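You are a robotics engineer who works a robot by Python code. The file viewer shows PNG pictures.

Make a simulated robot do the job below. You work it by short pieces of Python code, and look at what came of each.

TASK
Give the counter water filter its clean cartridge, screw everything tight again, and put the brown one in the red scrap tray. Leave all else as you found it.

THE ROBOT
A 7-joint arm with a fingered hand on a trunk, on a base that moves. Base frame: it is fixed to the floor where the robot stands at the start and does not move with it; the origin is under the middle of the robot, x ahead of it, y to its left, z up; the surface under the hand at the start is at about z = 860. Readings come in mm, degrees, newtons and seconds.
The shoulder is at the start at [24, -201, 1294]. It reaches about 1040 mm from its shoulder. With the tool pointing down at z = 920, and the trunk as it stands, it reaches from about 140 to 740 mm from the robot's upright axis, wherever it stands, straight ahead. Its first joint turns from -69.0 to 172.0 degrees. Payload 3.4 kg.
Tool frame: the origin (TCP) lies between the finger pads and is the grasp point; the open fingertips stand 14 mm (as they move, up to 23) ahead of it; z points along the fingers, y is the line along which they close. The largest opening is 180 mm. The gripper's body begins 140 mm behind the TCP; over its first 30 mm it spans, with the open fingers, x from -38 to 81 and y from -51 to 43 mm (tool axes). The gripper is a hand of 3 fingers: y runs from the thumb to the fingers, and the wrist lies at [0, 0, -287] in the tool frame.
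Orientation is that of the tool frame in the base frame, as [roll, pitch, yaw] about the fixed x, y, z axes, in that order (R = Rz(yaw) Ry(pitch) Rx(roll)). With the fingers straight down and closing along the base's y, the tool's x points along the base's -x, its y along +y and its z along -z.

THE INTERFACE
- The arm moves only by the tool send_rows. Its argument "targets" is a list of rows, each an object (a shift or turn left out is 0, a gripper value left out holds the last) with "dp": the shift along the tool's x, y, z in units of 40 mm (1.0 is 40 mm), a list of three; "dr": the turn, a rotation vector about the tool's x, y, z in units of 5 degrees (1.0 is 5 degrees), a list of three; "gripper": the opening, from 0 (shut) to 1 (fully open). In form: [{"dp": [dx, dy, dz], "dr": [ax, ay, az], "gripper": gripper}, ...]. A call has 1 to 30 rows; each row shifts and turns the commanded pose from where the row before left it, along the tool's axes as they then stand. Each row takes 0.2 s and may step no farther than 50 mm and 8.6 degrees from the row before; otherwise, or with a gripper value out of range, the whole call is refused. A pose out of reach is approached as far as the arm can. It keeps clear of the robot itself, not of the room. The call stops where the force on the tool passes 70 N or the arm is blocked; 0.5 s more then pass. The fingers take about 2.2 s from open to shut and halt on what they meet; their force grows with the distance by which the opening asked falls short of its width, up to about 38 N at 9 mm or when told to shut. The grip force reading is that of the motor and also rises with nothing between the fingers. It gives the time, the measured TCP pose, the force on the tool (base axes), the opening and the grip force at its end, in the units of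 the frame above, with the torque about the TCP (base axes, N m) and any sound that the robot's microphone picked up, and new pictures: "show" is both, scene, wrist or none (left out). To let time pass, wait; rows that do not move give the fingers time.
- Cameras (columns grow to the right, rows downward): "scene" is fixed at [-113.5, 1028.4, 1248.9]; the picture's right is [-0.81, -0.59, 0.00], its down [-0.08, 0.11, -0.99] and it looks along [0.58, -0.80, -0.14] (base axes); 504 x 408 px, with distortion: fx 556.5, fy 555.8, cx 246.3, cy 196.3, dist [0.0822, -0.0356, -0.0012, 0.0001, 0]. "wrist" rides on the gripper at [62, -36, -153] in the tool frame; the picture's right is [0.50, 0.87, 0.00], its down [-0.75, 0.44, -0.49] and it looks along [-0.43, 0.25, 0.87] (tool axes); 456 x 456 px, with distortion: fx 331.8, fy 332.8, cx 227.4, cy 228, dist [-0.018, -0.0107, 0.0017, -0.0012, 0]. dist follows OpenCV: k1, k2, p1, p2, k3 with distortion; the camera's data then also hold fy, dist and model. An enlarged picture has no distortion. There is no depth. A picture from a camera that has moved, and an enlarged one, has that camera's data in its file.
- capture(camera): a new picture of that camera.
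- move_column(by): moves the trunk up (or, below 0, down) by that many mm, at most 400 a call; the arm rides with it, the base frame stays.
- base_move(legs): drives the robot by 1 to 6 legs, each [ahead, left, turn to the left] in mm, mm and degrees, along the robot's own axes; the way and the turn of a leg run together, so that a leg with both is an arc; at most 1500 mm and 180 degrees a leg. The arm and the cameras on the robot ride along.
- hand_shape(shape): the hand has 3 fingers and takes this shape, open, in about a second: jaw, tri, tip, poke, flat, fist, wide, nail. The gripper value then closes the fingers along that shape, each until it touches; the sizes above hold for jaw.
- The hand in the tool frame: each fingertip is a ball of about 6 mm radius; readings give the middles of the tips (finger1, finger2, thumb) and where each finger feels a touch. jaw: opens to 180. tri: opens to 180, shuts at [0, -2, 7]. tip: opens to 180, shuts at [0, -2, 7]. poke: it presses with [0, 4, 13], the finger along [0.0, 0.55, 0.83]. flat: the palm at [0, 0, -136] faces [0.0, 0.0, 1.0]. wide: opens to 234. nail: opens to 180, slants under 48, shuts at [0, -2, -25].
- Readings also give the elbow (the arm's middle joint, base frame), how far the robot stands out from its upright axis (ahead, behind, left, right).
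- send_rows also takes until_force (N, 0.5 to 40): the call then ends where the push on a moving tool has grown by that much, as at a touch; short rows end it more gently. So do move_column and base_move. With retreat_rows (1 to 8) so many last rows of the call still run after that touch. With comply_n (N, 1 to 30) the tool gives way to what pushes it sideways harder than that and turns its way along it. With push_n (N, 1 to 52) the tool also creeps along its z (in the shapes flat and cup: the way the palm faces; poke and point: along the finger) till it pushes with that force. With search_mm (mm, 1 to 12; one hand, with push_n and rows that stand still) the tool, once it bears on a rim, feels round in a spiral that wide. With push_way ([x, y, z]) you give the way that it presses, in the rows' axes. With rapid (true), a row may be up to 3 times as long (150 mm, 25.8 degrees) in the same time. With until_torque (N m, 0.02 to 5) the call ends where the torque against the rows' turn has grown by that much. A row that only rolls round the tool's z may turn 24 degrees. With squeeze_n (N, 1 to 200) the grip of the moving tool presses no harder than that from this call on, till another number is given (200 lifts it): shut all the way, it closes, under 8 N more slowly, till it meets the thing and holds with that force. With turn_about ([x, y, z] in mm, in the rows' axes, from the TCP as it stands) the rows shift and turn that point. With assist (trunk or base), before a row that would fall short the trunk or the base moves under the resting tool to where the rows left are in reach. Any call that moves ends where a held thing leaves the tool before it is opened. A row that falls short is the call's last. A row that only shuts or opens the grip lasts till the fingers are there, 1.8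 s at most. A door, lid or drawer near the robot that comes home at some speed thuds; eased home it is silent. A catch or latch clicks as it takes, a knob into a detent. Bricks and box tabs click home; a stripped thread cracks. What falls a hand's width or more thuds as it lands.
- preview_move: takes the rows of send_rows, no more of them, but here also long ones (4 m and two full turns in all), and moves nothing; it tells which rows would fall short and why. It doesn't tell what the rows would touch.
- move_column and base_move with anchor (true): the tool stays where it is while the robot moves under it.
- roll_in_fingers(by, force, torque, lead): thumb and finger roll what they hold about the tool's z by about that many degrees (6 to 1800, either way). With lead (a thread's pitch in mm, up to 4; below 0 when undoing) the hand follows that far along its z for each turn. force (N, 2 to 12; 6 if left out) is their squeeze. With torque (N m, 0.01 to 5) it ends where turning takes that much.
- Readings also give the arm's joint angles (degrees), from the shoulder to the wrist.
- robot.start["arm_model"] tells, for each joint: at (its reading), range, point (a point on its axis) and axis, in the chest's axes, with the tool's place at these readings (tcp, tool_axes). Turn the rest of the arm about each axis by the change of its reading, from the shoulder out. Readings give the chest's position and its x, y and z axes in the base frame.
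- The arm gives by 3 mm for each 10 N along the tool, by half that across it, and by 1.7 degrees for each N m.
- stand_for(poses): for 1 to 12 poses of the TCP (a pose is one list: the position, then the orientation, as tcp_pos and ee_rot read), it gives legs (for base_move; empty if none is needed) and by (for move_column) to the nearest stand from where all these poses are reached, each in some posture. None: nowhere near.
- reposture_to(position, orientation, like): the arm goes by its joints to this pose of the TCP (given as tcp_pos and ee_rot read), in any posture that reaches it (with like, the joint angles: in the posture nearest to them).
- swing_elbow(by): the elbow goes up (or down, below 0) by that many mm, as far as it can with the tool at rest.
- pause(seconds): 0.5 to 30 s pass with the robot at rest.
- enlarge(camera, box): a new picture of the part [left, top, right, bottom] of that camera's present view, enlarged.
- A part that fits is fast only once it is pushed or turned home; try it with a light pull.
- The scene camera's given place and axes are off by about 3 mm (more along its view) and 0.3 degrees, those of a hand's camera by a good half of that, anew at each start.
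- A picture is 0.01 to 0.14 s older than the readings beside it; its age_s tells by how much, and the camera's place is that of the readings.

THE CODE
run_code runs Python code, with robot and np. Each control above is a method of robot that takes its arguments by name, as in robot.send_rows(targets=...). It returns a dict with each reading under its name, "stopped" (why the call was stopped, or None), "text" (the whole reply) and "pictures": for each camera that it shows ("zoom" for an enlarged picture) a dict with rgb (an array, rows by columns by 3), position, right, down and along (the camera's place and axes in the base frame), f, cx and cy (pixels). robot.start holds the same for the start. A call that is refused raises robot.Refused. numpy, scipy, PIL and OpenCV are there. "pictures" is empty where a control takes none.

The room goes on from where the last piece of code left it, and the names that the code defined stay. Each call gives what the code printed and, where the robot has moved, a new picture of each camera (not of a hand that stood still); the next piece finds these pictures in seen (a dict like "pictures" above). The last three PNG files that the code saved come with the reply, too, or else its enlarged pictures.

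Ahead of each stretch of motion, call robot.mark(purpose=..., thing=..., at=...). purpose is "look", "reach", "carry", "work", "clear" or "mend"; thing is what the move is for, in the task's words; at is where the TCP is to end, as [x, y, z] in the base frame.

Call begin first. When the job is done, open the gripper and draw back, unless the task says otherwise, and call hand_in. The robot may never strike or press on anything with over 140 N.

Request:
begin()

```text
The code runs in /workdir/runs/start0.
clock: 0.0
tcp_pos: [487.5, 191.8, 1244.8]
ee_rot: [179.9, -0.1, 179.9]
contact_force: [-0.4, 0.2, 0.1]
moment: [0.01, 0.01, 0.0]
opening: 179.9
gripper_force: 0.1
shape: jaw
fingertips: [[83.5, 48.1, 6.7], [-82.9, 48.8, 7.0], [0.3, -96.6, 7.0]]
joint angles: [103.4, -5.7, -66.8, 81.1, 99.7, -113.2, 1.3]
elbow: [394.3, -134.2, 1387.1]
trunk travel left (down, up): [-400.0, 142.0]
robot x, y, heading: [-1.7, -1.0, 0.1]
stands out: [580.0, 260.0, 249.0, 267.0]
chest position: [8.6, -0.7, 1294.4]
chest axes: [[0.9998, 0.0, -0.0181], [0.0, 1.0, 0.001], [0.0181, -0.001, 0.9998]]
at 0 s; pictures: scene, wrist
```

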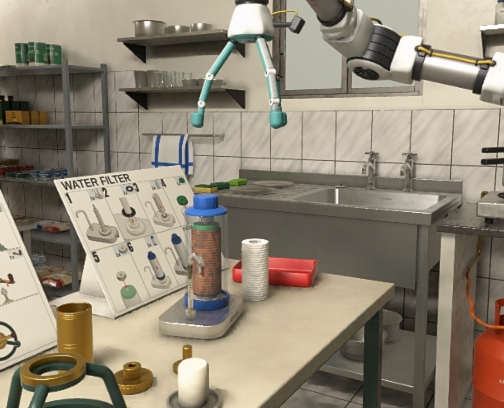

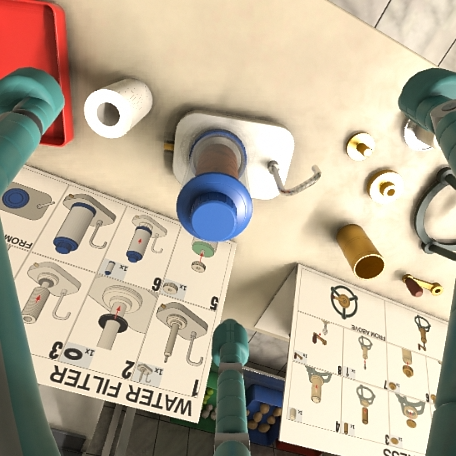

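```python
from PIL import Image
import json
print({k:v for k,v in robot.start.items() if k not in('pictures','text')})
def save(p,n): Image.fromarray(np.asarray(p['rgb']).astype(np.uint8)).save(n)
Z={}
for n,c,b in [('a','scene',[150,170,290,350]),('b','scene',[50,160,210,320]),('c','wrist',[0,160,250,430])]:
    r=robot.enlarge(camera=c,box=b); Z[n]=r['pictures']['zoom']; save(Z[n],n+'.png'); print({k:v for k,v in Z[n].items() if k!='rgb'},Z[n]['rgb'].shape)
for c in robot.start['pictures']: print({k:v for k,v in robot.start['pictures'][c].items() if k!='rgb'})
```

```text
{'stopped': None, 'clock': 0.0, 'tcp_pos': [487.5, 191.8, 1244.8], 'ee_rot': [179.9, -0.1, 179.9], 'contact_force': [-0.4, 0.2, 0.1], 'moment': [0.01, 0.01, 0.0], 'opening': 179.9, 'gripper_force': 0.1, 'shape': 'jaw', 'fingertips': [[83.5, 48.1, 6.7], [-82.9, 48.8, 7.0], [0.3, -96.6, 7.0]], 'joint angles': [103.4, -5.7, -66.8, 81.1, 99.7, -113.2, 1.3], 'elbow': [394.3, -134.2, 1387.1], 'trunk travel left (down, up)': [-400.0, 142.0], 'robot x, y, heading': [-1.7, -1.0, 0.1], 'stands out': [580.0, 260.0, 249.0, 267.0], 'chest position': [8.6, -0.7, 1294.4], 'chest axes': [[0.9998, 0.0, -0.0181], [0.0, 1.0, 0.001], [0.0181, -0.001, 0.9998]], 'arm_model': {'at': [103.35, -5.69, -66.83, 81.11, 99.65, -113.16, 1.33], 'range': [[-66.0, 170.0], [-23.0, 147.0], [-147.0, 147.0], [2.0, 144.0], [-164.0, 164.0], [-115.0, 115.0], [-172.0, 172.0]], 'point': [[15.9, -124.8, 0.7], [15.9, -199.7, 0.7], [127.6, -188.3, 27.6], [382.4, -132.1, 101.9], [410.7, -29.0, 152.0], [470.0, 194.6, 248.0], [471.1, 194.5, 193.0]], 'axis': [[0.0, -1.0, 0.001], [0.234, -0.0009, -0.9722], [0.9675, 0.0993, 0.2328], [-0.1773, -0.3906, 0.9033], [-0.0289, 0.9195, 0.3919], [0.9995, 0.0227, 0.0204], [0.0204, -0.001, -0.9998]], 'slides': [False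, False, False, False, False, False, False], 'tcp': [475.9, 194.3, -39.1], 'tool_axes': [[-0.9998, 0.0004, -0.0204], [0.0004, 1.0, -0.001], [0.0204, -0.001, -0.9998]]}}
{'position': array([-113.5, 1028.4, 1248.9]), 'right': array([-0.8067, -0.5909,  0.    ]), 'down': array([-0.0838,  0.1145, -0.9899]), 'along': array([ 0.5849, -0.7986, -0.1419]), 'f': 1266.1, 'cx': 311.5, 'cy': 59.8, 'age_s': 0.121} (408, 504, 3)
{'position': array([-113.5, 1028.4, 1248.9]), 'right': array([-0.8067, -0.5909,  0.    ]), 'down': array([-0.0838,  0.1145, -0.9899]), 'along': array([ 0.5849, -0.7986, -0.1419]), 'f': 1422.7, 'cx': 546.7, 'cy': 92.6, 'age_s': 0.121} (408, 504, 3)
{'position': array([ 423.8,  153.8, 1396.5]), 'right': array([-0.4991,  0.8665,  0.0018]), 'down': array([0.7547, 0.4337, 0.4922]), 'along': array([ 0.4258,  0.247 , -0.8705]), 'f': 552.6, 'cx': 395.6, 'cy': 114.5, 'age_s': 0.109} (456, 456, 3)
{'position': array([-113.5, 1028.4, 1248.9]), 'right': array([-0.8067, -0.5909,  0.    ]), 'down': array([-0.0838,  0.1145, -0.9899]), 'along': array([ 0.5849, -0.7986, -0.1419]), 'f': 556.5, 'cx': 246.3, 'cy': 196.3, 'fy': 555.8, 'dist': array([ 0.0822, -0.0356, -0.0012,  0.0001,  0.    ]), 'model': 'radial', 'age_s': 0.121}
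{'position': array([ 423.8,  153.8, 1396.5]), 'right': array([-0.4991,  0.8665,  0.0018]), 'down': array([0.7547, 0.4337, 0.4922]), 'along': array([ 0.4258,  0.247 , -0.8705]), 'f': 331.8, 'cx': 227.4, 'cy': 228.0, 'fy': 332.8, 'dist': array([-0.018 , -0.0107,  0.0017, -0.0012,  0.    ]), 'model': 'radial', 'age_s': 0.109}
at 0 s; pictures: a.png, b.png, c.png
```

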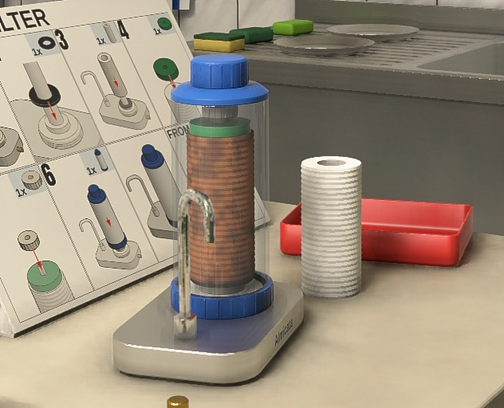

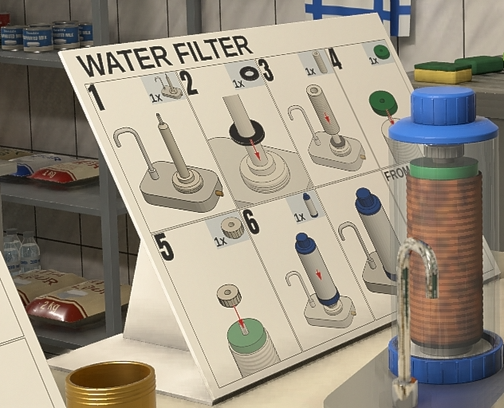

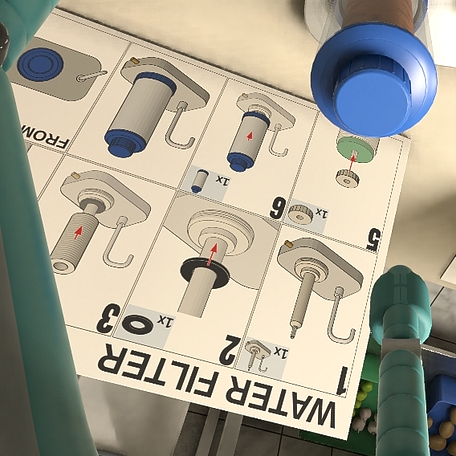

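```python
for n,c,b in [('a','wrist',[80,280,230,410]),('b','wrist',[100,210,240,320]),('c','wrist',[0,250,110,380])]:
    r=robot.enlarge(camera=c,box=b); Z[n]=r['pictures']['zoom']; Image.fromarray(Z[n]['rgb'][::-1,::-1].astype(np.uint8)).resize((912,912),Image.LANCZOS).save(n+'.png')
```

```text
at 0 s; pictures: a.png, b.png, c.png
```

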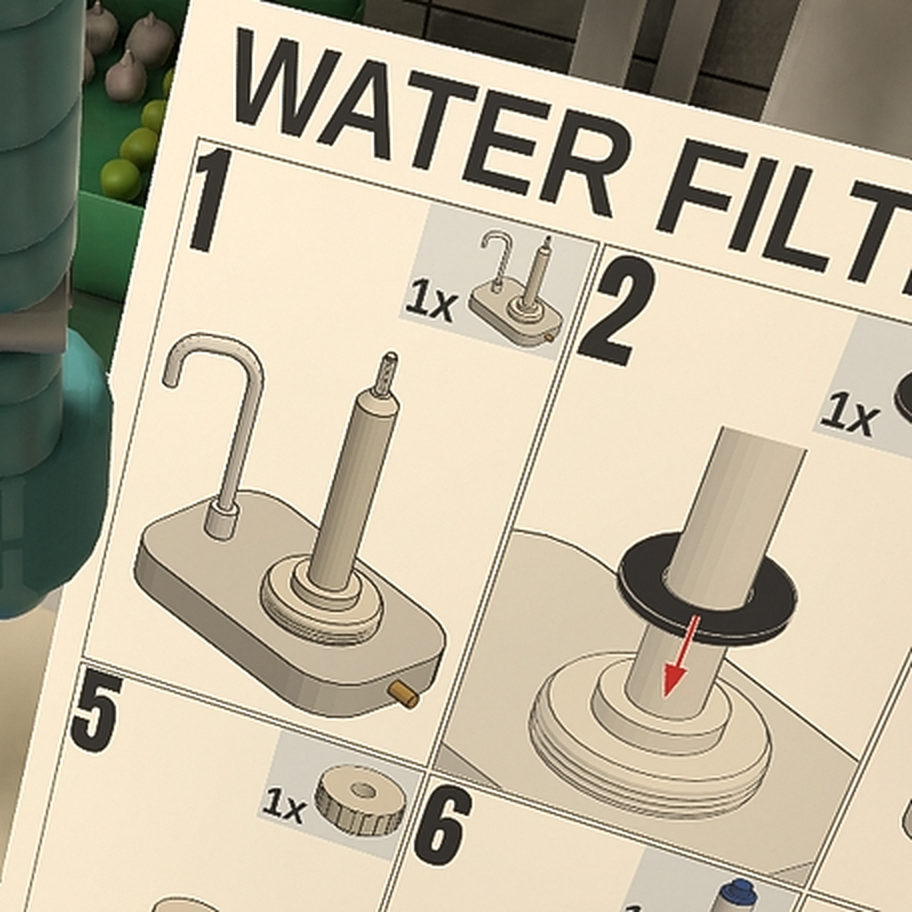

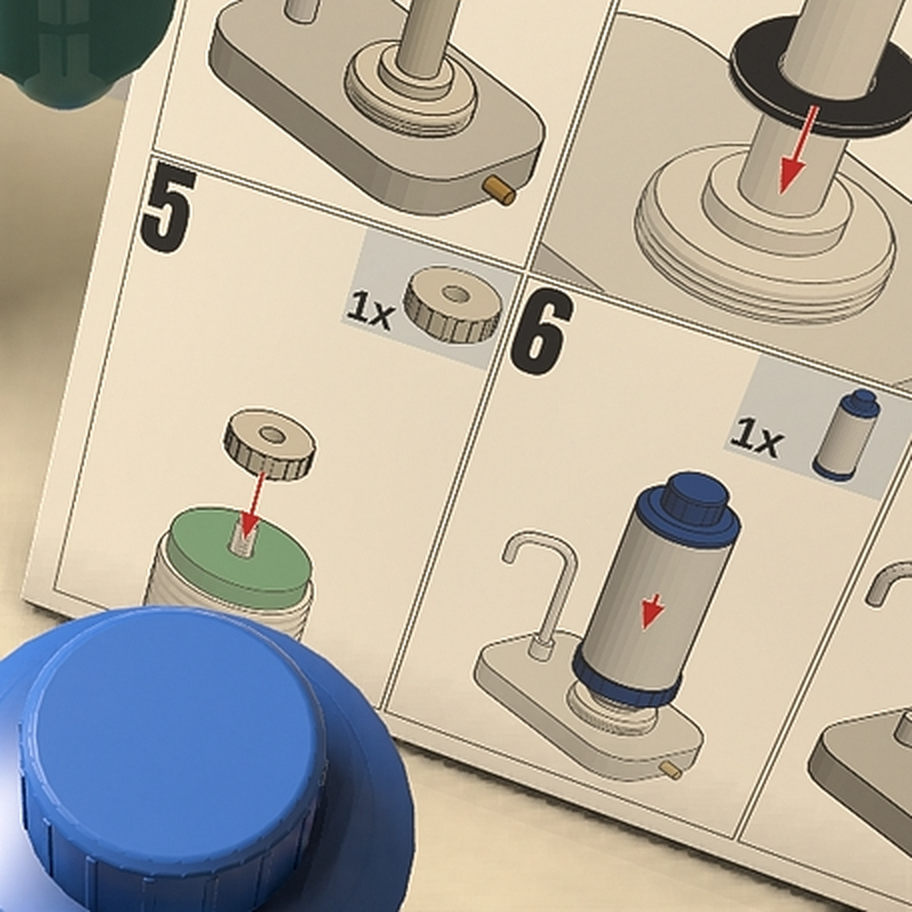

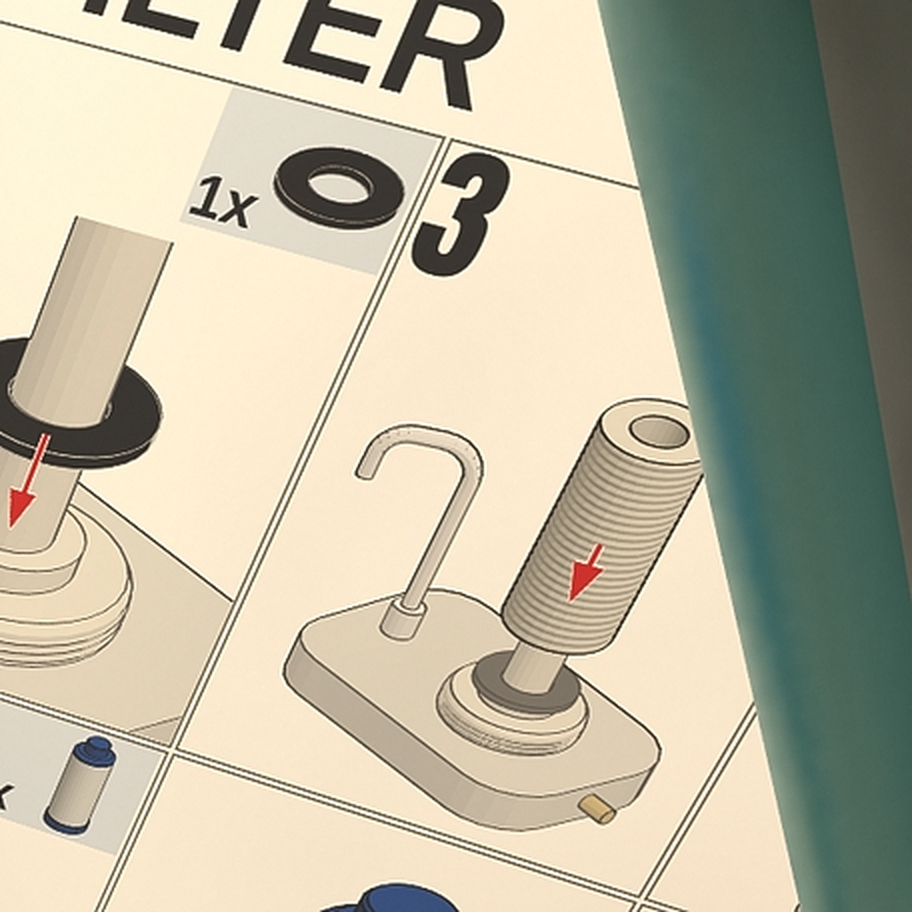

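```python
def zoom(c,b,n,s=2):
    r=robot.enlarge(camera=c,box=b); p=r['pictures']['zoom']; Z[n]=p
    im=Image.fromarray(np.asarray(p['rgb']).astype(np.uint8)); im.resize((im.width*s,im.height*s),Image.LANCZOS).save(n+'.png'); return p
zoom('scene',[165,185,249,253],'s1');zoom('scene',[150,265,255,350],'s2');zoom('wrist',[150,90,330,270],'w1')
```

```text
at 0 s; pictures: s1.png, s2.png, w1.png
```

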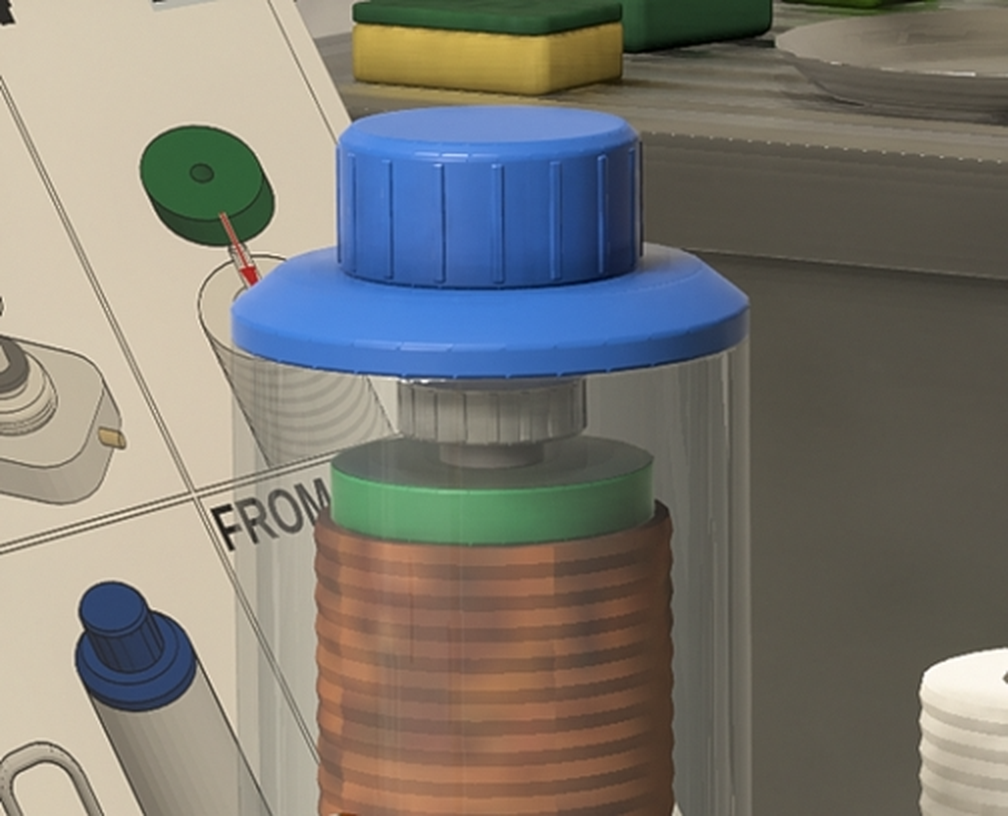

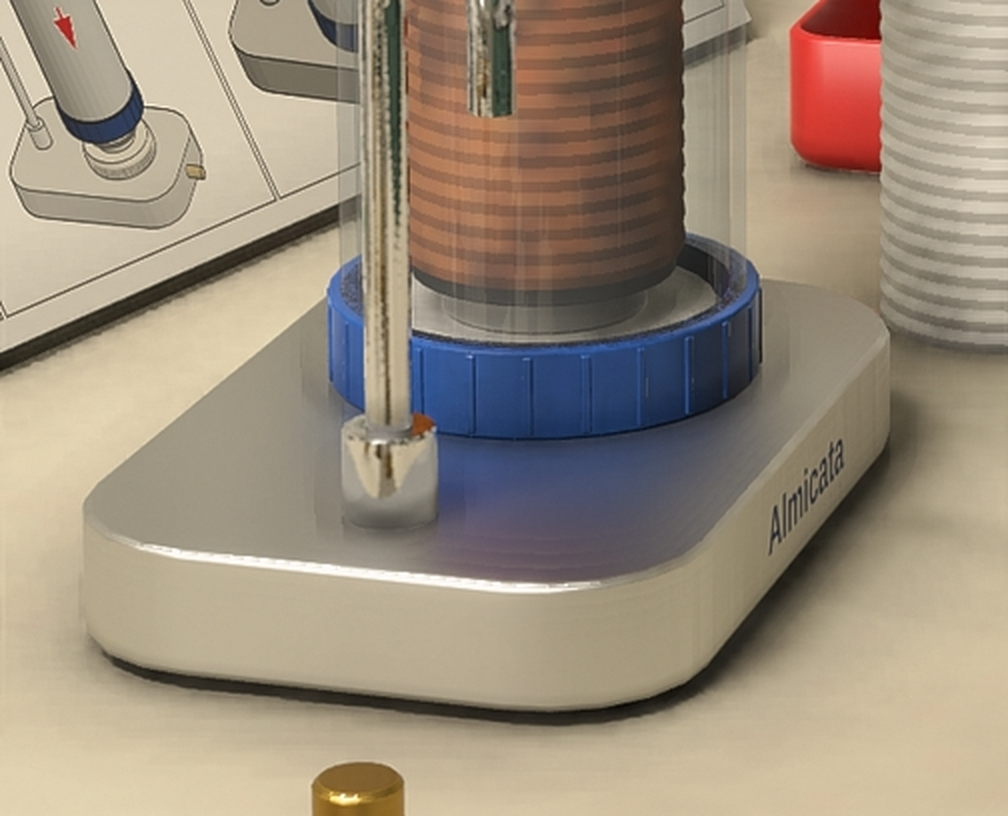

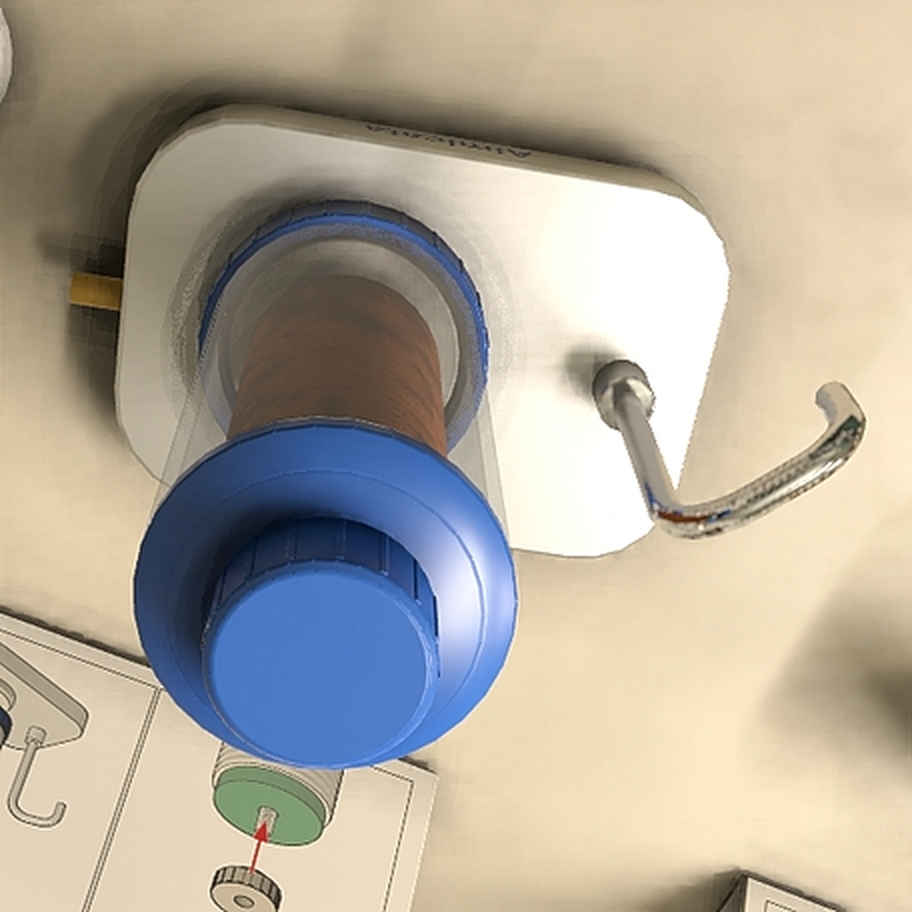

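```python
import cv2
from scipy.spatial.transform import Rotation as Rot
from scipy.optimize import least_squares
def ray(p,u,v,s=1):
    if s!=1: u=(u+.5)/s-.5; v=(v+.5)/s-.5
    if 'dist' in p and p.get('dist') is not None:
        K=np.array([[p['f'],0,p['cx']],[0,p.get('fy',p['f']),p['cy']],[0,0,1]])
        x,y=cv2.undistortPoints(np.array([[[u,v]]],float),K,np.array(p['dist']))[0,0]
    else: x=(u-p['cx'])/p['f']; y=(v-p['cy'])/p['f']
    d=np.array(p['along'])+x*np.array(p['right'])+y*np.array(p['down']); return np.array(p['position'],float),d/np.linalg.norm(d)
def proj(p,P,s=1):
    P=np.atleast_2d(P).astype(float)-p['position']; C=np.c_[P@p['right'],P@p['down'],P@p['along']]
    if 'dist' in p and p.get('dist') is not None:
        K=np.array([[p['f'],0,p['cx']],[0,p.get('fy',p['f']),p['cy']],[0,0,1]])
        uv=cv2.projectPoints(C,np.zeros(3),np.zeros(3),K,np.array(p['dist']))[0][:,0]
    else: uv=np.c_[C[:,0]/C[:,2]*p['f']+p['cx'],C[:,1]/C[:,2]*p['f']+p['cy']]
    return (uv+.5)*s-.5
def tri(*rs):
    A=np.zeros((3,3));b=np.zeros(3)
    for o,d in rs: M=np.eye(3)-np.outer(d,d);A+=M;b+=M@o
    P=np.linalg.solve(A,b); return P.round(1),[round(float(np.linalg.norm(np.cross(P-o,d))),1) for o,d in rs]
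def onz(r,z): o,d=r; return (o+d*(z-o[2])/d[2]).round(1)
def atxy(r,xy):
    o,d=r; t=((np.array(xy[:2])-o[:2])@d[:2])/(d[:2]@d[:2]); return (o+t*d).round(1)
print('knob top',tri(ray(Z['s1'],489,128,2),ray(Z['w1'],320,667,2)))
print('spout foot top',tri(ray(Z['s2'],389,424,2),ray(Z['w1'],625,399,2)))
print('spout tip',tri(ray(Z['s2'],490,112,2),ray(Z['w1'],832,398,2)))
zoom('scene',[225,228,325,309],'s3');zoom('wrist',[0,0,170,170],'w2');zoom('scene',[0,230,400,408],'s4')
```

```text
knob top (array([ 571.3,  222.7, 1098.4]), [1.2, 1.2])
spout foot top (array([538.9, 304.5, 903.1]), [2.3, 2.3])
spout tip (array([493.7, 328.1, 977.5]), [1.2, 1.2])
at 0 s; pictures: s3.png, w2.png, s4.png
```

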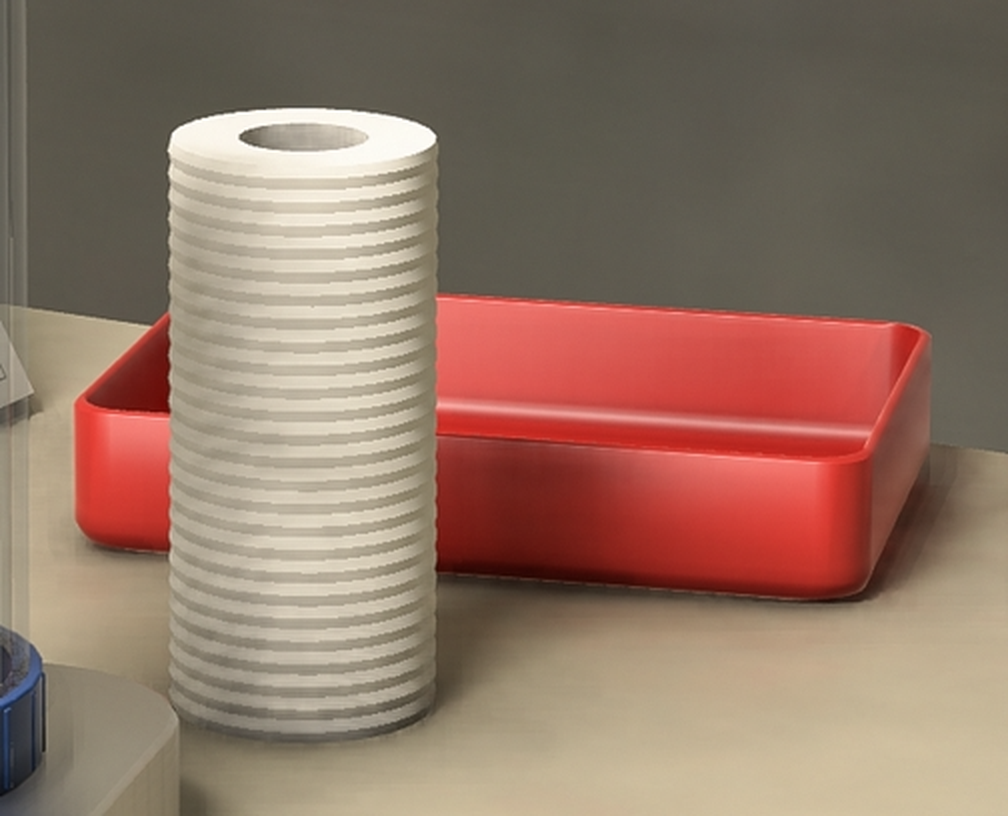

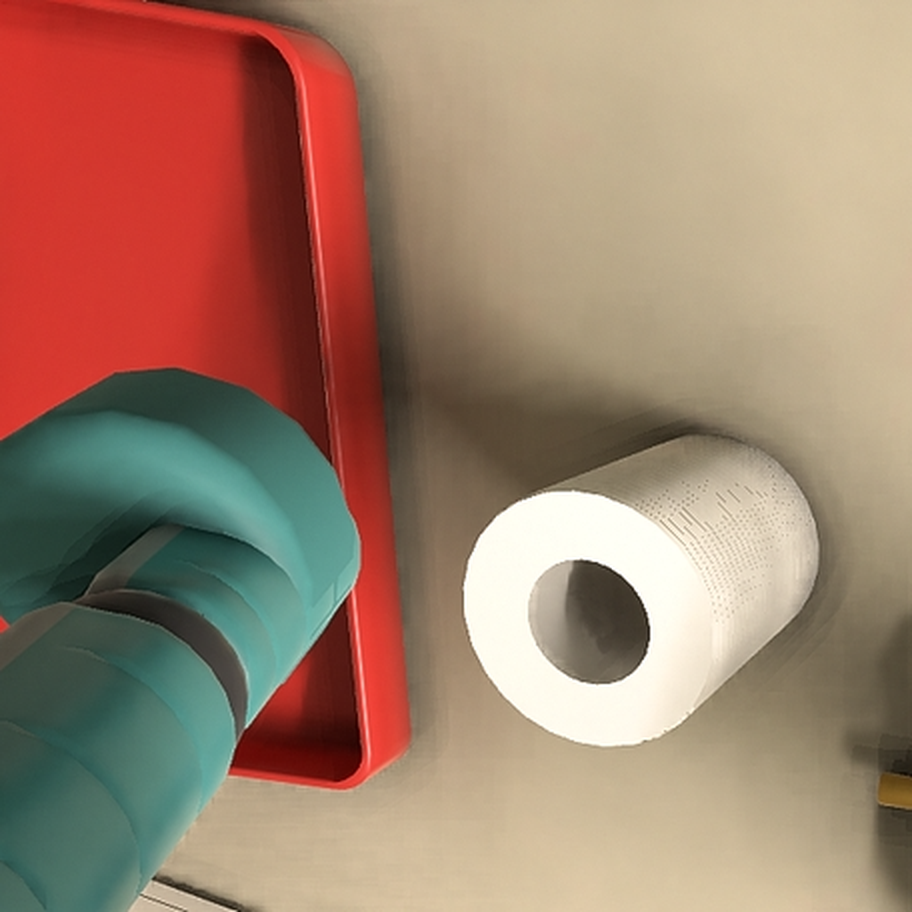

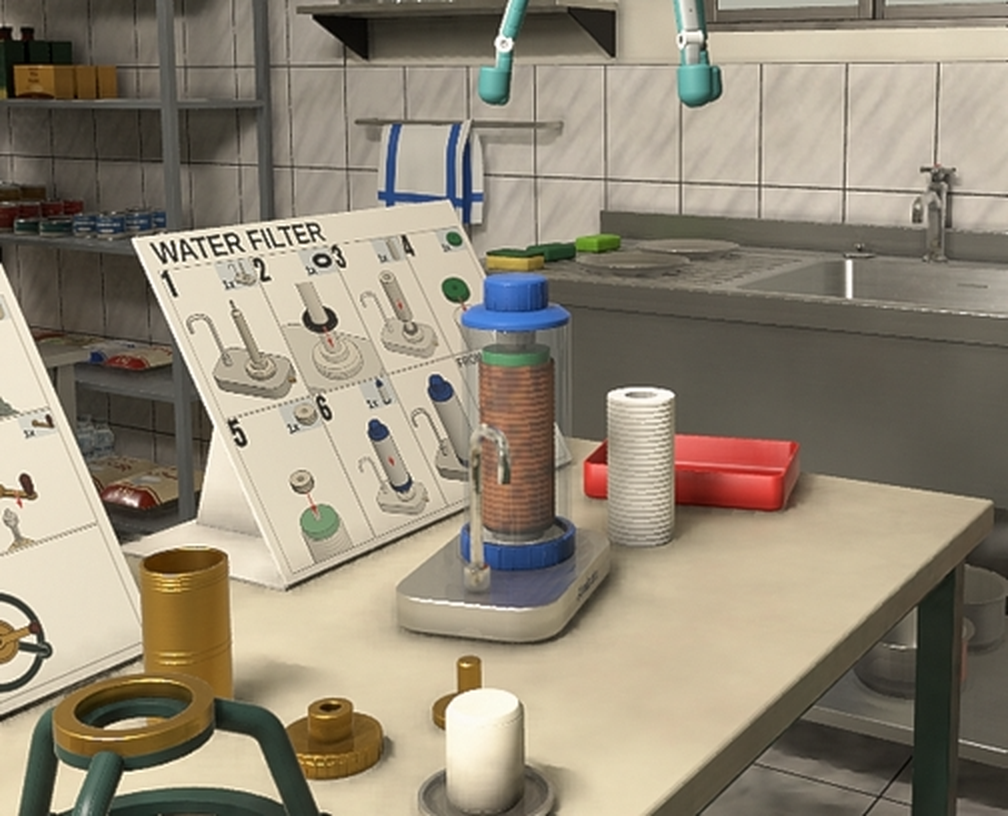

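```python
C=tri(ray(Z['s3'],303,137,2),ray(Z['w2'],589,621,2));print('clean top',C); CT=C[0]
A=np.array([571.3,222.7])
def diam(p,u0,u1,v,xy,s=2): return np.linalg.norm(atxy(ray(p,u0,v,s),xy)-atxy(ray(p,u1,v,s),xy)).round(1)
print('clean dia',diam(Z['s3'],168,438,140,CT),'hole',diam(Z['s3'],238,369,137,CT),'bottom',atxy(ray(Z['s3'],303,706,2),CT))
print('w: clean dia',np.linalg.norm(onz(ray(Z['w2'],463,600,2),CT[2])-onz(ray(Z['w2'],714,635,2),CT[2])))
for n,u0,u1,v in [('knob top',338,641,140),('knob bot',338,641,255),('lid rim top',232,749,301),('lid rim bot',232,749,328),('nut bot',397,587,425),('nut neck',440,545,456),('green top',331,655,462),('green bot',331,655,513),('cart',315,672,520)]:
    print(n,diam(Z['s1'],u0,u1,v,A),atxy(ray(Z['s1'],(u0+u1)/2,v,2),A))
for n,u0,u1,v in [('ring top',328,762,287),('ring bot',328,762,372),('cart bot',410,683,250),('gasket bot',410,683,265),('step',443,648,303)]:
    print(n,diam(Z['s2'],u0,u1,v,A),atxy(ray(Z['s2'],(u0+u1)/2,v,2),A))
print('tray', tri(ray(Z['s3'],855,460,2),ray(Z['w2'],285,45,2)),tri(ray(Z['s3'],82,405,2),ray(Z['w2'],356,782,2)))
for uv in [(855,460),(82,405),(920,328)]: print(onz(ray(Z['s3'],*uv,2),895))
print('table edge',[onz(ray(Z['s4'],*uv,2),860) for uv in [(992,503),(652,815),(800,474),(287,588),(568,462)]])
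def topview(p,z,n,x0=250,x1=850,y0=-200,y1=600,k=1.2):
    xs=np.arange(x1,x0,-1/k); ys=np.arange(y1,y0,-1/k); X,Y=np.meshgrid(xs,ys,indexing='ij')
    uv=proj(p,np.c_[X.ravel(),Y.ravel(),np.full(X.size,z)]).astype(np.float32)
    im=cv2.remap(np.asarray(p['rgb']).astype(np.uint8),uv[:,0].reshape(X.shape),uv[:,1].reshape(X.shape),cv2.INTER_CUBIC)
    for x in range(int(np.ceil(x0/100))*100,x1+1,100): r=int((x1-x)*k); cv2.line(im,(0,r),(im.shape[1],r),(0,255,255),1); cv2.putText(im,str(x),(2,r-2),0,.45,(0,0,255),1)
    for y in range(int(np.ceil(y0/100))*100,y1+1,100): c=int((y1-y)*k); cv2.line(im,(c,0),(c,im.shape[0]),(0,255,255),1); cv2.putText(im,str(y),(c+2,12),0,.45,(0,0,255),1)
    Image.fromarray(im).save(n+'.png')
topview(robot.start['pictures']['wrist'],860,'t1');topview(robot.start['pictures']['scene'],860,'t2')
```

```text
clean top (array([563.5,  68.9, 981.8]), [2.1, 2.1])
clean dia 57.7 hole 28.0 bottom [564.9  69.9 856. ]
w: clean dia 57.455461011117144
knob top 48.2 [ 572.1  223.4 1097. ]
knob bot 48.3 [ 572.2  223.5 1078.4]
lid rim top 82.4 [ 572.2  223.4 1071. ]
lid rim bot 82.4 [ 572.2  223.5 1066.6]
nut bot 30.5 [ 572.2  223.4 1050.8]
nut neck 16.8 [ 572.1  223.4 1045.7]
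green top 51.9 [ 572.1  223.4 1044.7]
green bot 51.9 [ 572.1  223.4 1036.4]
cart 57.2 [ 572.1  223.4 1035.2]
ring top 88.1 [572.  223.3 902.8]
ring bot 88.3 [572.2 223.4 884.8]
cart bot 55.5 [571.7 223.1 910.6]
gasket bot 55.6 [571.8 223.1 907.4]
step 41.8 [572.  223.3 899.4]
tray (array([501. , -60.8, 891.6]), [2.0, 2.0]) (array([672.1,   5.8, 890.8]), [2.0, 2.0])
[496.6 -48.9 895. ]
[665.4  17.7 895. ]
[ 541.8 -160.   895. ]
table edge [array([ 356.6, -195.2,  860. ]), array([290. , 447.9, 860. ]), array([ 546.6, -175.6,  860. ]), array([710.1, 335.9, 860. ]), array([759. , -74.7, 860. ])]
at 0 s; pictures: t1.png, t2.png
```

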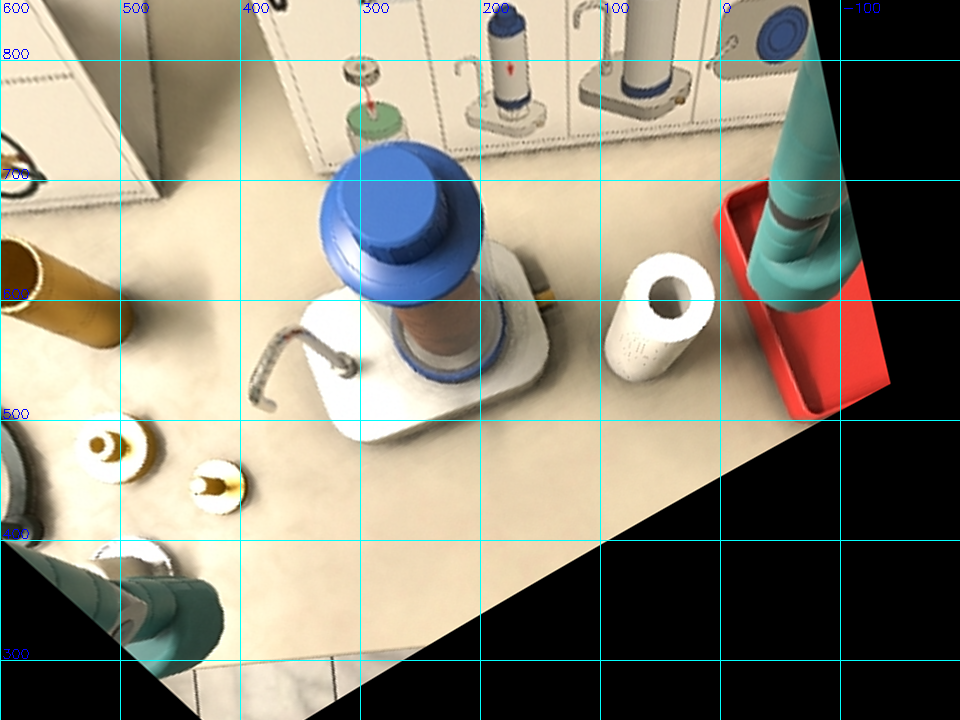

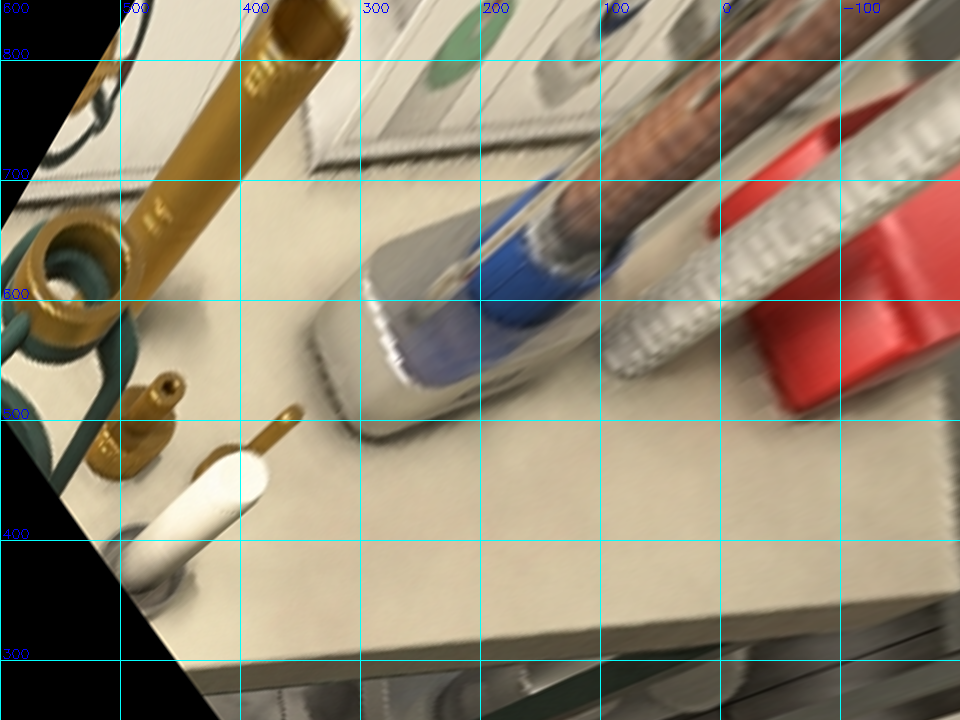

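```python
S={'r':robot.start}
def Rm(e): return Rot.from_euler('xyz',e,degrees=True)
def down(yaw): return Rm([180,0,yaw])
def cur(): r=S['r']; return np.array(r['tcp_pos'],float),Rm(r['ee_rot'])
def curyaw(): 
    x=cur()[1].as_matrix()[:,0]; return np.degrees(np.arctan2(x[1],x[0]))
def rep(r,full=False):
    S['r']=r
    print('t',r['clock'],'stop',r['stopped'],'pos',r['tcp_pos'],'rot',r['ee_rot'],'F',r['contact_force'],'M',r['moment'],'open',r['opening'],'grip',r['gripper_force'],'q',r['joint angles'])
    known={'clock','stopped','tcp_pos','ee_rot','contact_force','moment','opening','gripper_force','joint angles','text','pictures','shape','elbow','trunk travel left (down, up)','robot x, y, heading','stands out','chest position','chest axes'}
    print('   ',{k:v for k,v in r.items() if k not in known})
    if full: print(r['text'])
    return r
def path_rows(wps,dyaw=0,g=None,step=35,rstep=8,blend=30,g0=None,gspan=(0,1),yspan=(0,1),ease=True,start=None,level=True):
    """rows along waypoints with rounded corners; dyaw about base z spread over the way; tool levelled"""
    p0,R0=cur() if start is None else start
    P=[p0]+[np.array(w,float) for w in wps]
    pts=[P[0]]
    for i in range(1,len(P)-1):
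        a,b,c=P[i-1],P[i],P[i+1]; la,lc=np.linalg.norm(b-a),np.linalg.norm(c-b)
        d=min(blend,la*.5,lc*.5); s=b+(a-b)/la*d; e=b+(c-b)/lc*d
        for t in np.linspace(0,1,12): pts.append((1-t)**2*s+2*t*(1-t)*b+t*t*e)
    pts.append(P[-1]); pts=np.array(pts); L=np.r_[0,np.cumsum(np.linalg.norm(np.diff(pts,axis=0),axis=1))]
    x=R0.as_matrix()[:,0]; y0=np.degrees(np.arctan2(x[1],x[0])); tilt=(R0*down(y0).inv()).as_rotvec()
    for n in range(1,200):
        w=np.ones(n)
        if ease and n>=4: w[0]=.55; w[-1]=.45
        u=np.r_[0,np.cumsum(w)/w.sum()]
        uy=np.clip((u-yspan[0])/(yspan[1]-yspan[0]),0,1)
        if np.max(np.diff(u))*L[-1]<=step and np.max(np.diff(uy))*abs(dyaw)<=rstep: break
    rows=[];pp,Rp=p0,R0
    if g0 is None: g0=S['r']['opening']
    for ui,yi in zip(u[1:],uy[1:]):
        p=np.array([np.interp(ui*L[-1],L,pts[:,k]) for k in range(3)])
        R=Rot.from_rotvec(tilt*((1-ui) if level else 1))*down(y0+dyaw*yi)
        row={'dp':(Rp.inv().apply(p-pp)/40).tolist(),'dr':((Rp.inv()*R).as_rotvec(degrees=True)/5).tolist()}
        if g is not None: row['gripper']=float(np.clip((g0+(g-g0)*np.clip((ui-gspan[0])/(gspan[1]-gspan[0]),0,1))/180,0,1))
        rows.append(row);pp,Rp=p,R
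    return rows
def send(rows,**k):
    for i in range(0,len(rows),30):
        r=rep(robot.send_rows(targets=rows[i:i+30],**k))
        if r['stopped']: break
    return r
for w in [[[571,223,1095]],[[571,223,1095],[571,223,1300]],[[571,223,1095],[571,223,1300],[430,100,1300]],[[430,100,1072]],[[430,250,870]],[[608,-83,980]],[[571,223,1200]]]:
    print(w,robot.preview_move(targets=path_rows(w,step=60))['text'])
zoom('scene',[180,0,310,135],'h1')
```

```text
[[571, 223, 1095]] every row is in reach
fingertips at the last pose, as now bent (base frame): [[487.0, 272.0, 1088.0], [653.0, 272.0, 1088.0], [570.0, 128.0, 1089.0]]
[[571, 223, 1095], [571, 223, 1300]] every row is in reach
fingertips at the last pose, as now bent (base frame): [[487.0, 272.0, 1293.0], [653.0, 272.0, 1293.0], [570.0, 128.0, 1294.0]]
[[571, 223, 1095], [571, 223, 1300], [430, 100, 1300]] every row is in reach
fingertips at the last pose, as now bent (base frame): [[346.0, 150.0, 1293.0], [512.0, 149.0, 1293.0], [428.0, 6.0, 1294.0]]
[[430, 100, 1072]] every row is in reach
fingertips at the last pose, as now bent (base frame): [[346.0, 149.0, 1065.0], [512.0, 149.0, 1065.0], [429.0, 5.0, 1065.0]]
[[430, 250, 870]] every row is in reach
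fingertips at the last pose, as now bent (base frame): [[346.0, 299.0, 863.0], [512.0, 298.0, 863.0], [429.0, 154.0, 863.0]]
[[608, -83, 980]] every row is in reach
fingertips at the last pose, as now bent (base frame): [[524.0, -34.0, 974.0], [690.0, -34.0, 974.0], [607.0, -178.0, 974.0]]
[[571, 223, 1200]] every row is in reach
fingertips at the last pose, as now bent (base frame): [[487.0, 272.0, 1193.0], [653.0, 272.0, 1193.0], [570.0, 128.0, 1193.0]]
at 0 s; pictures: scene, wrist, h1.png
```

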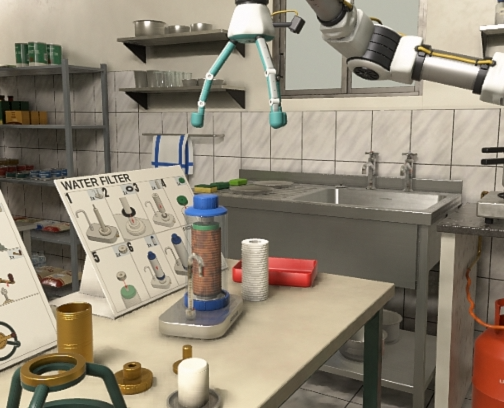

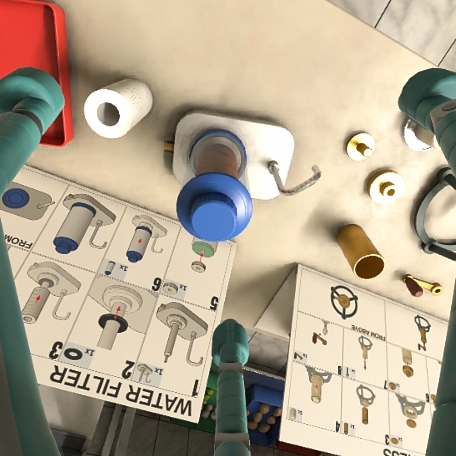

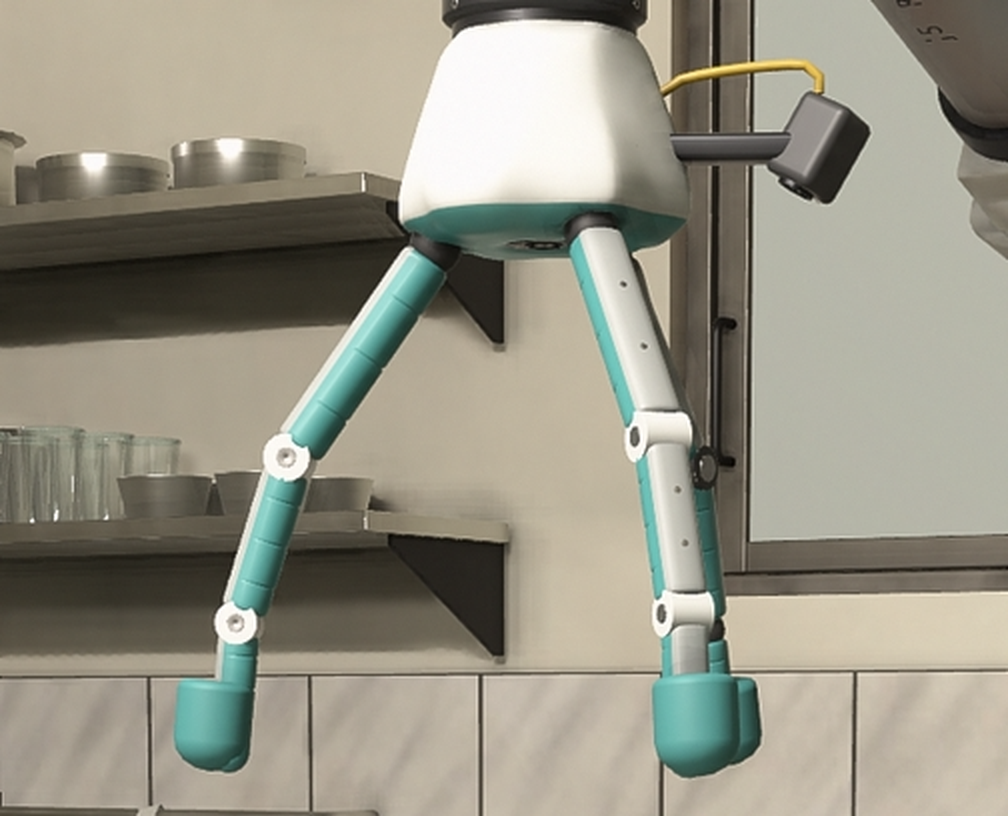

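```python
def tips():
    p,R=cur(); return p+R.apply(np.array(S['r']['fingertips'],float))
def overlay(p,n,pts=(),circles=(),s=2):
    im=np.array(Image.fromarray(np.asarray(p['rgb']).astype(np.uint8)).resize((p['rgb'].shape[1]*s,p['rgb'].shape[0]*s),Image.LANCZOS))
    for P in pts:
        u,v=proj(p,P,s)[0]; cv2.drawMarker(im,(int(round(u)),int(round(v))),(255,0,255),cv2.MARKER_CROSS,14,1)
    for c,r in circles:
        t=np.linspace(0,2*np.pi,90); uv=proj(p,np.c_[c[0]+r*np.cos(t),c[1]+r*np.sin(t),np.full(90,c[2])],s)
        for u,v in uv: cv2.circle(im,(int(round(u)),int(round(v))),1,(255,0,255),-1)
    Image.fromarray(im).save(n+'.png')
p=zoom('scene',[185,70,295,140],'h1'); overlay(p,'h1',tips(),[(t,6) for t in tips()])
overlay(robot.start['pictures']['wrist'],'h2',tips(),[(t,6) for t in tips()])
```

```text
at 0 s; pictures: h1.png, h2.png
```

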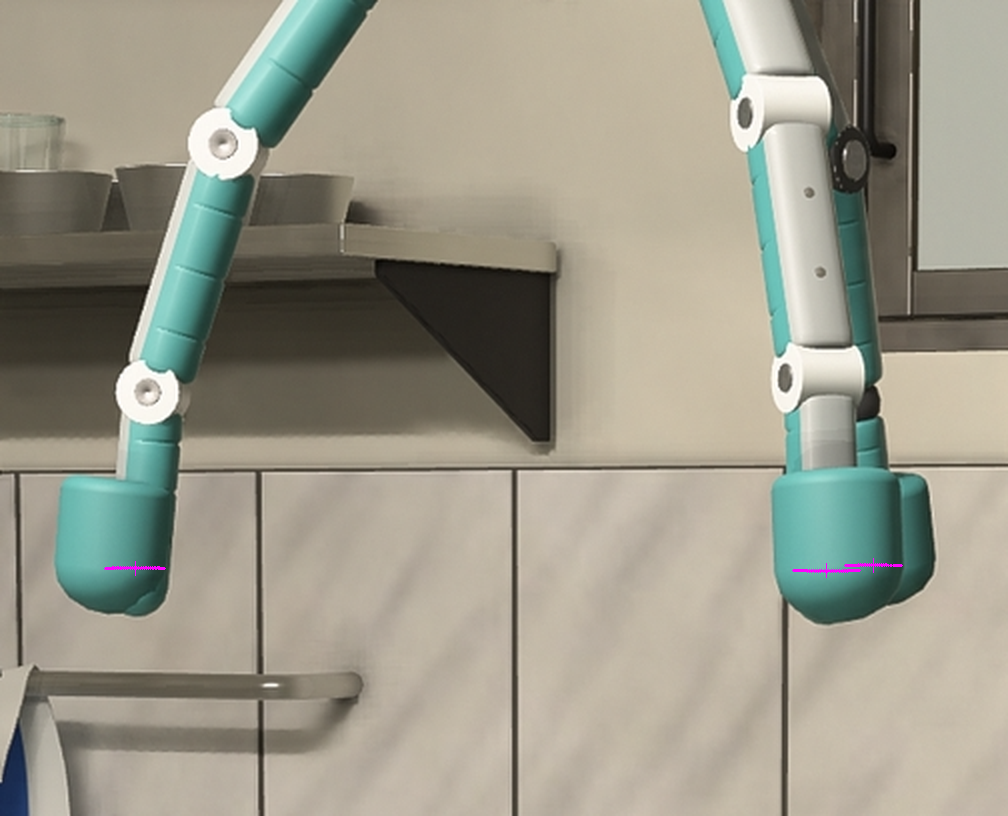

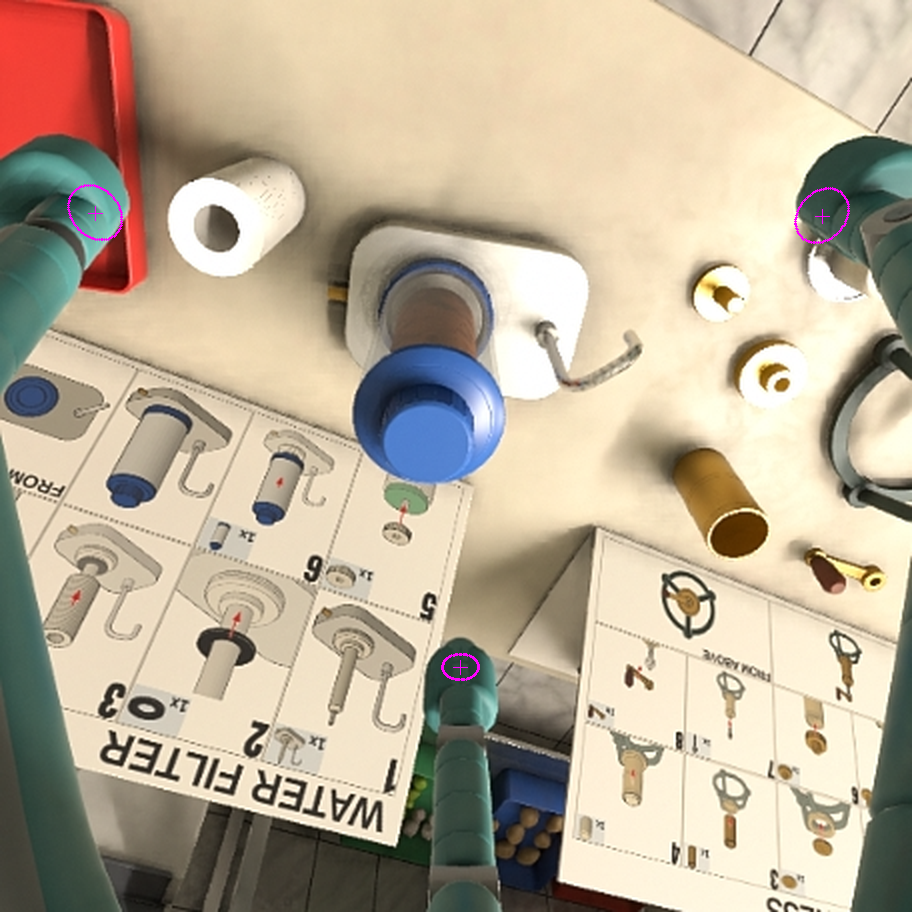

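```python
robot.mark(purpose='reach',thing='filter housing knob',at=[571.5,223,1094])
r=send(path_rows([[571.5,223,1135]],dyaw=-150,g=76,rstep=8.4),show='both')
W1=r['pictures']['wrist']
overlay(zoom('wrist',[130,130,330,330],'w3'),'w3',[],[([571.5,223,1098],23),([571.5,223,1070],41.2)])
overlay(zoom('scene',[150,150,274,250],'s5'),'s5',tips(),[([571.5,223,1098],23),([571.5,223,1070],41.2)])
```

```text
t 5.0 stop None pos [570.6, 223.2, 1135.3] rot [-180.0, 0.3, 30.1] F [0.3, -0.1, 0.2] M [-0.04, 0.02, -0.01] open 75.9 grip 0.1 q [112.3, -12.6, -99.0, 62.1, 114.8, -88.3, 132.4]
    {'fingertips': [[39.1, 21.5, 7.2], [-37.9, 22.0, 7.1], [0.0, -43.5, 7.2]], "joints allow a turn about the tool's z of": [40.0, -300.0]}
at 5 s; pictures: scene, wrist, w3.png, s5.png
```

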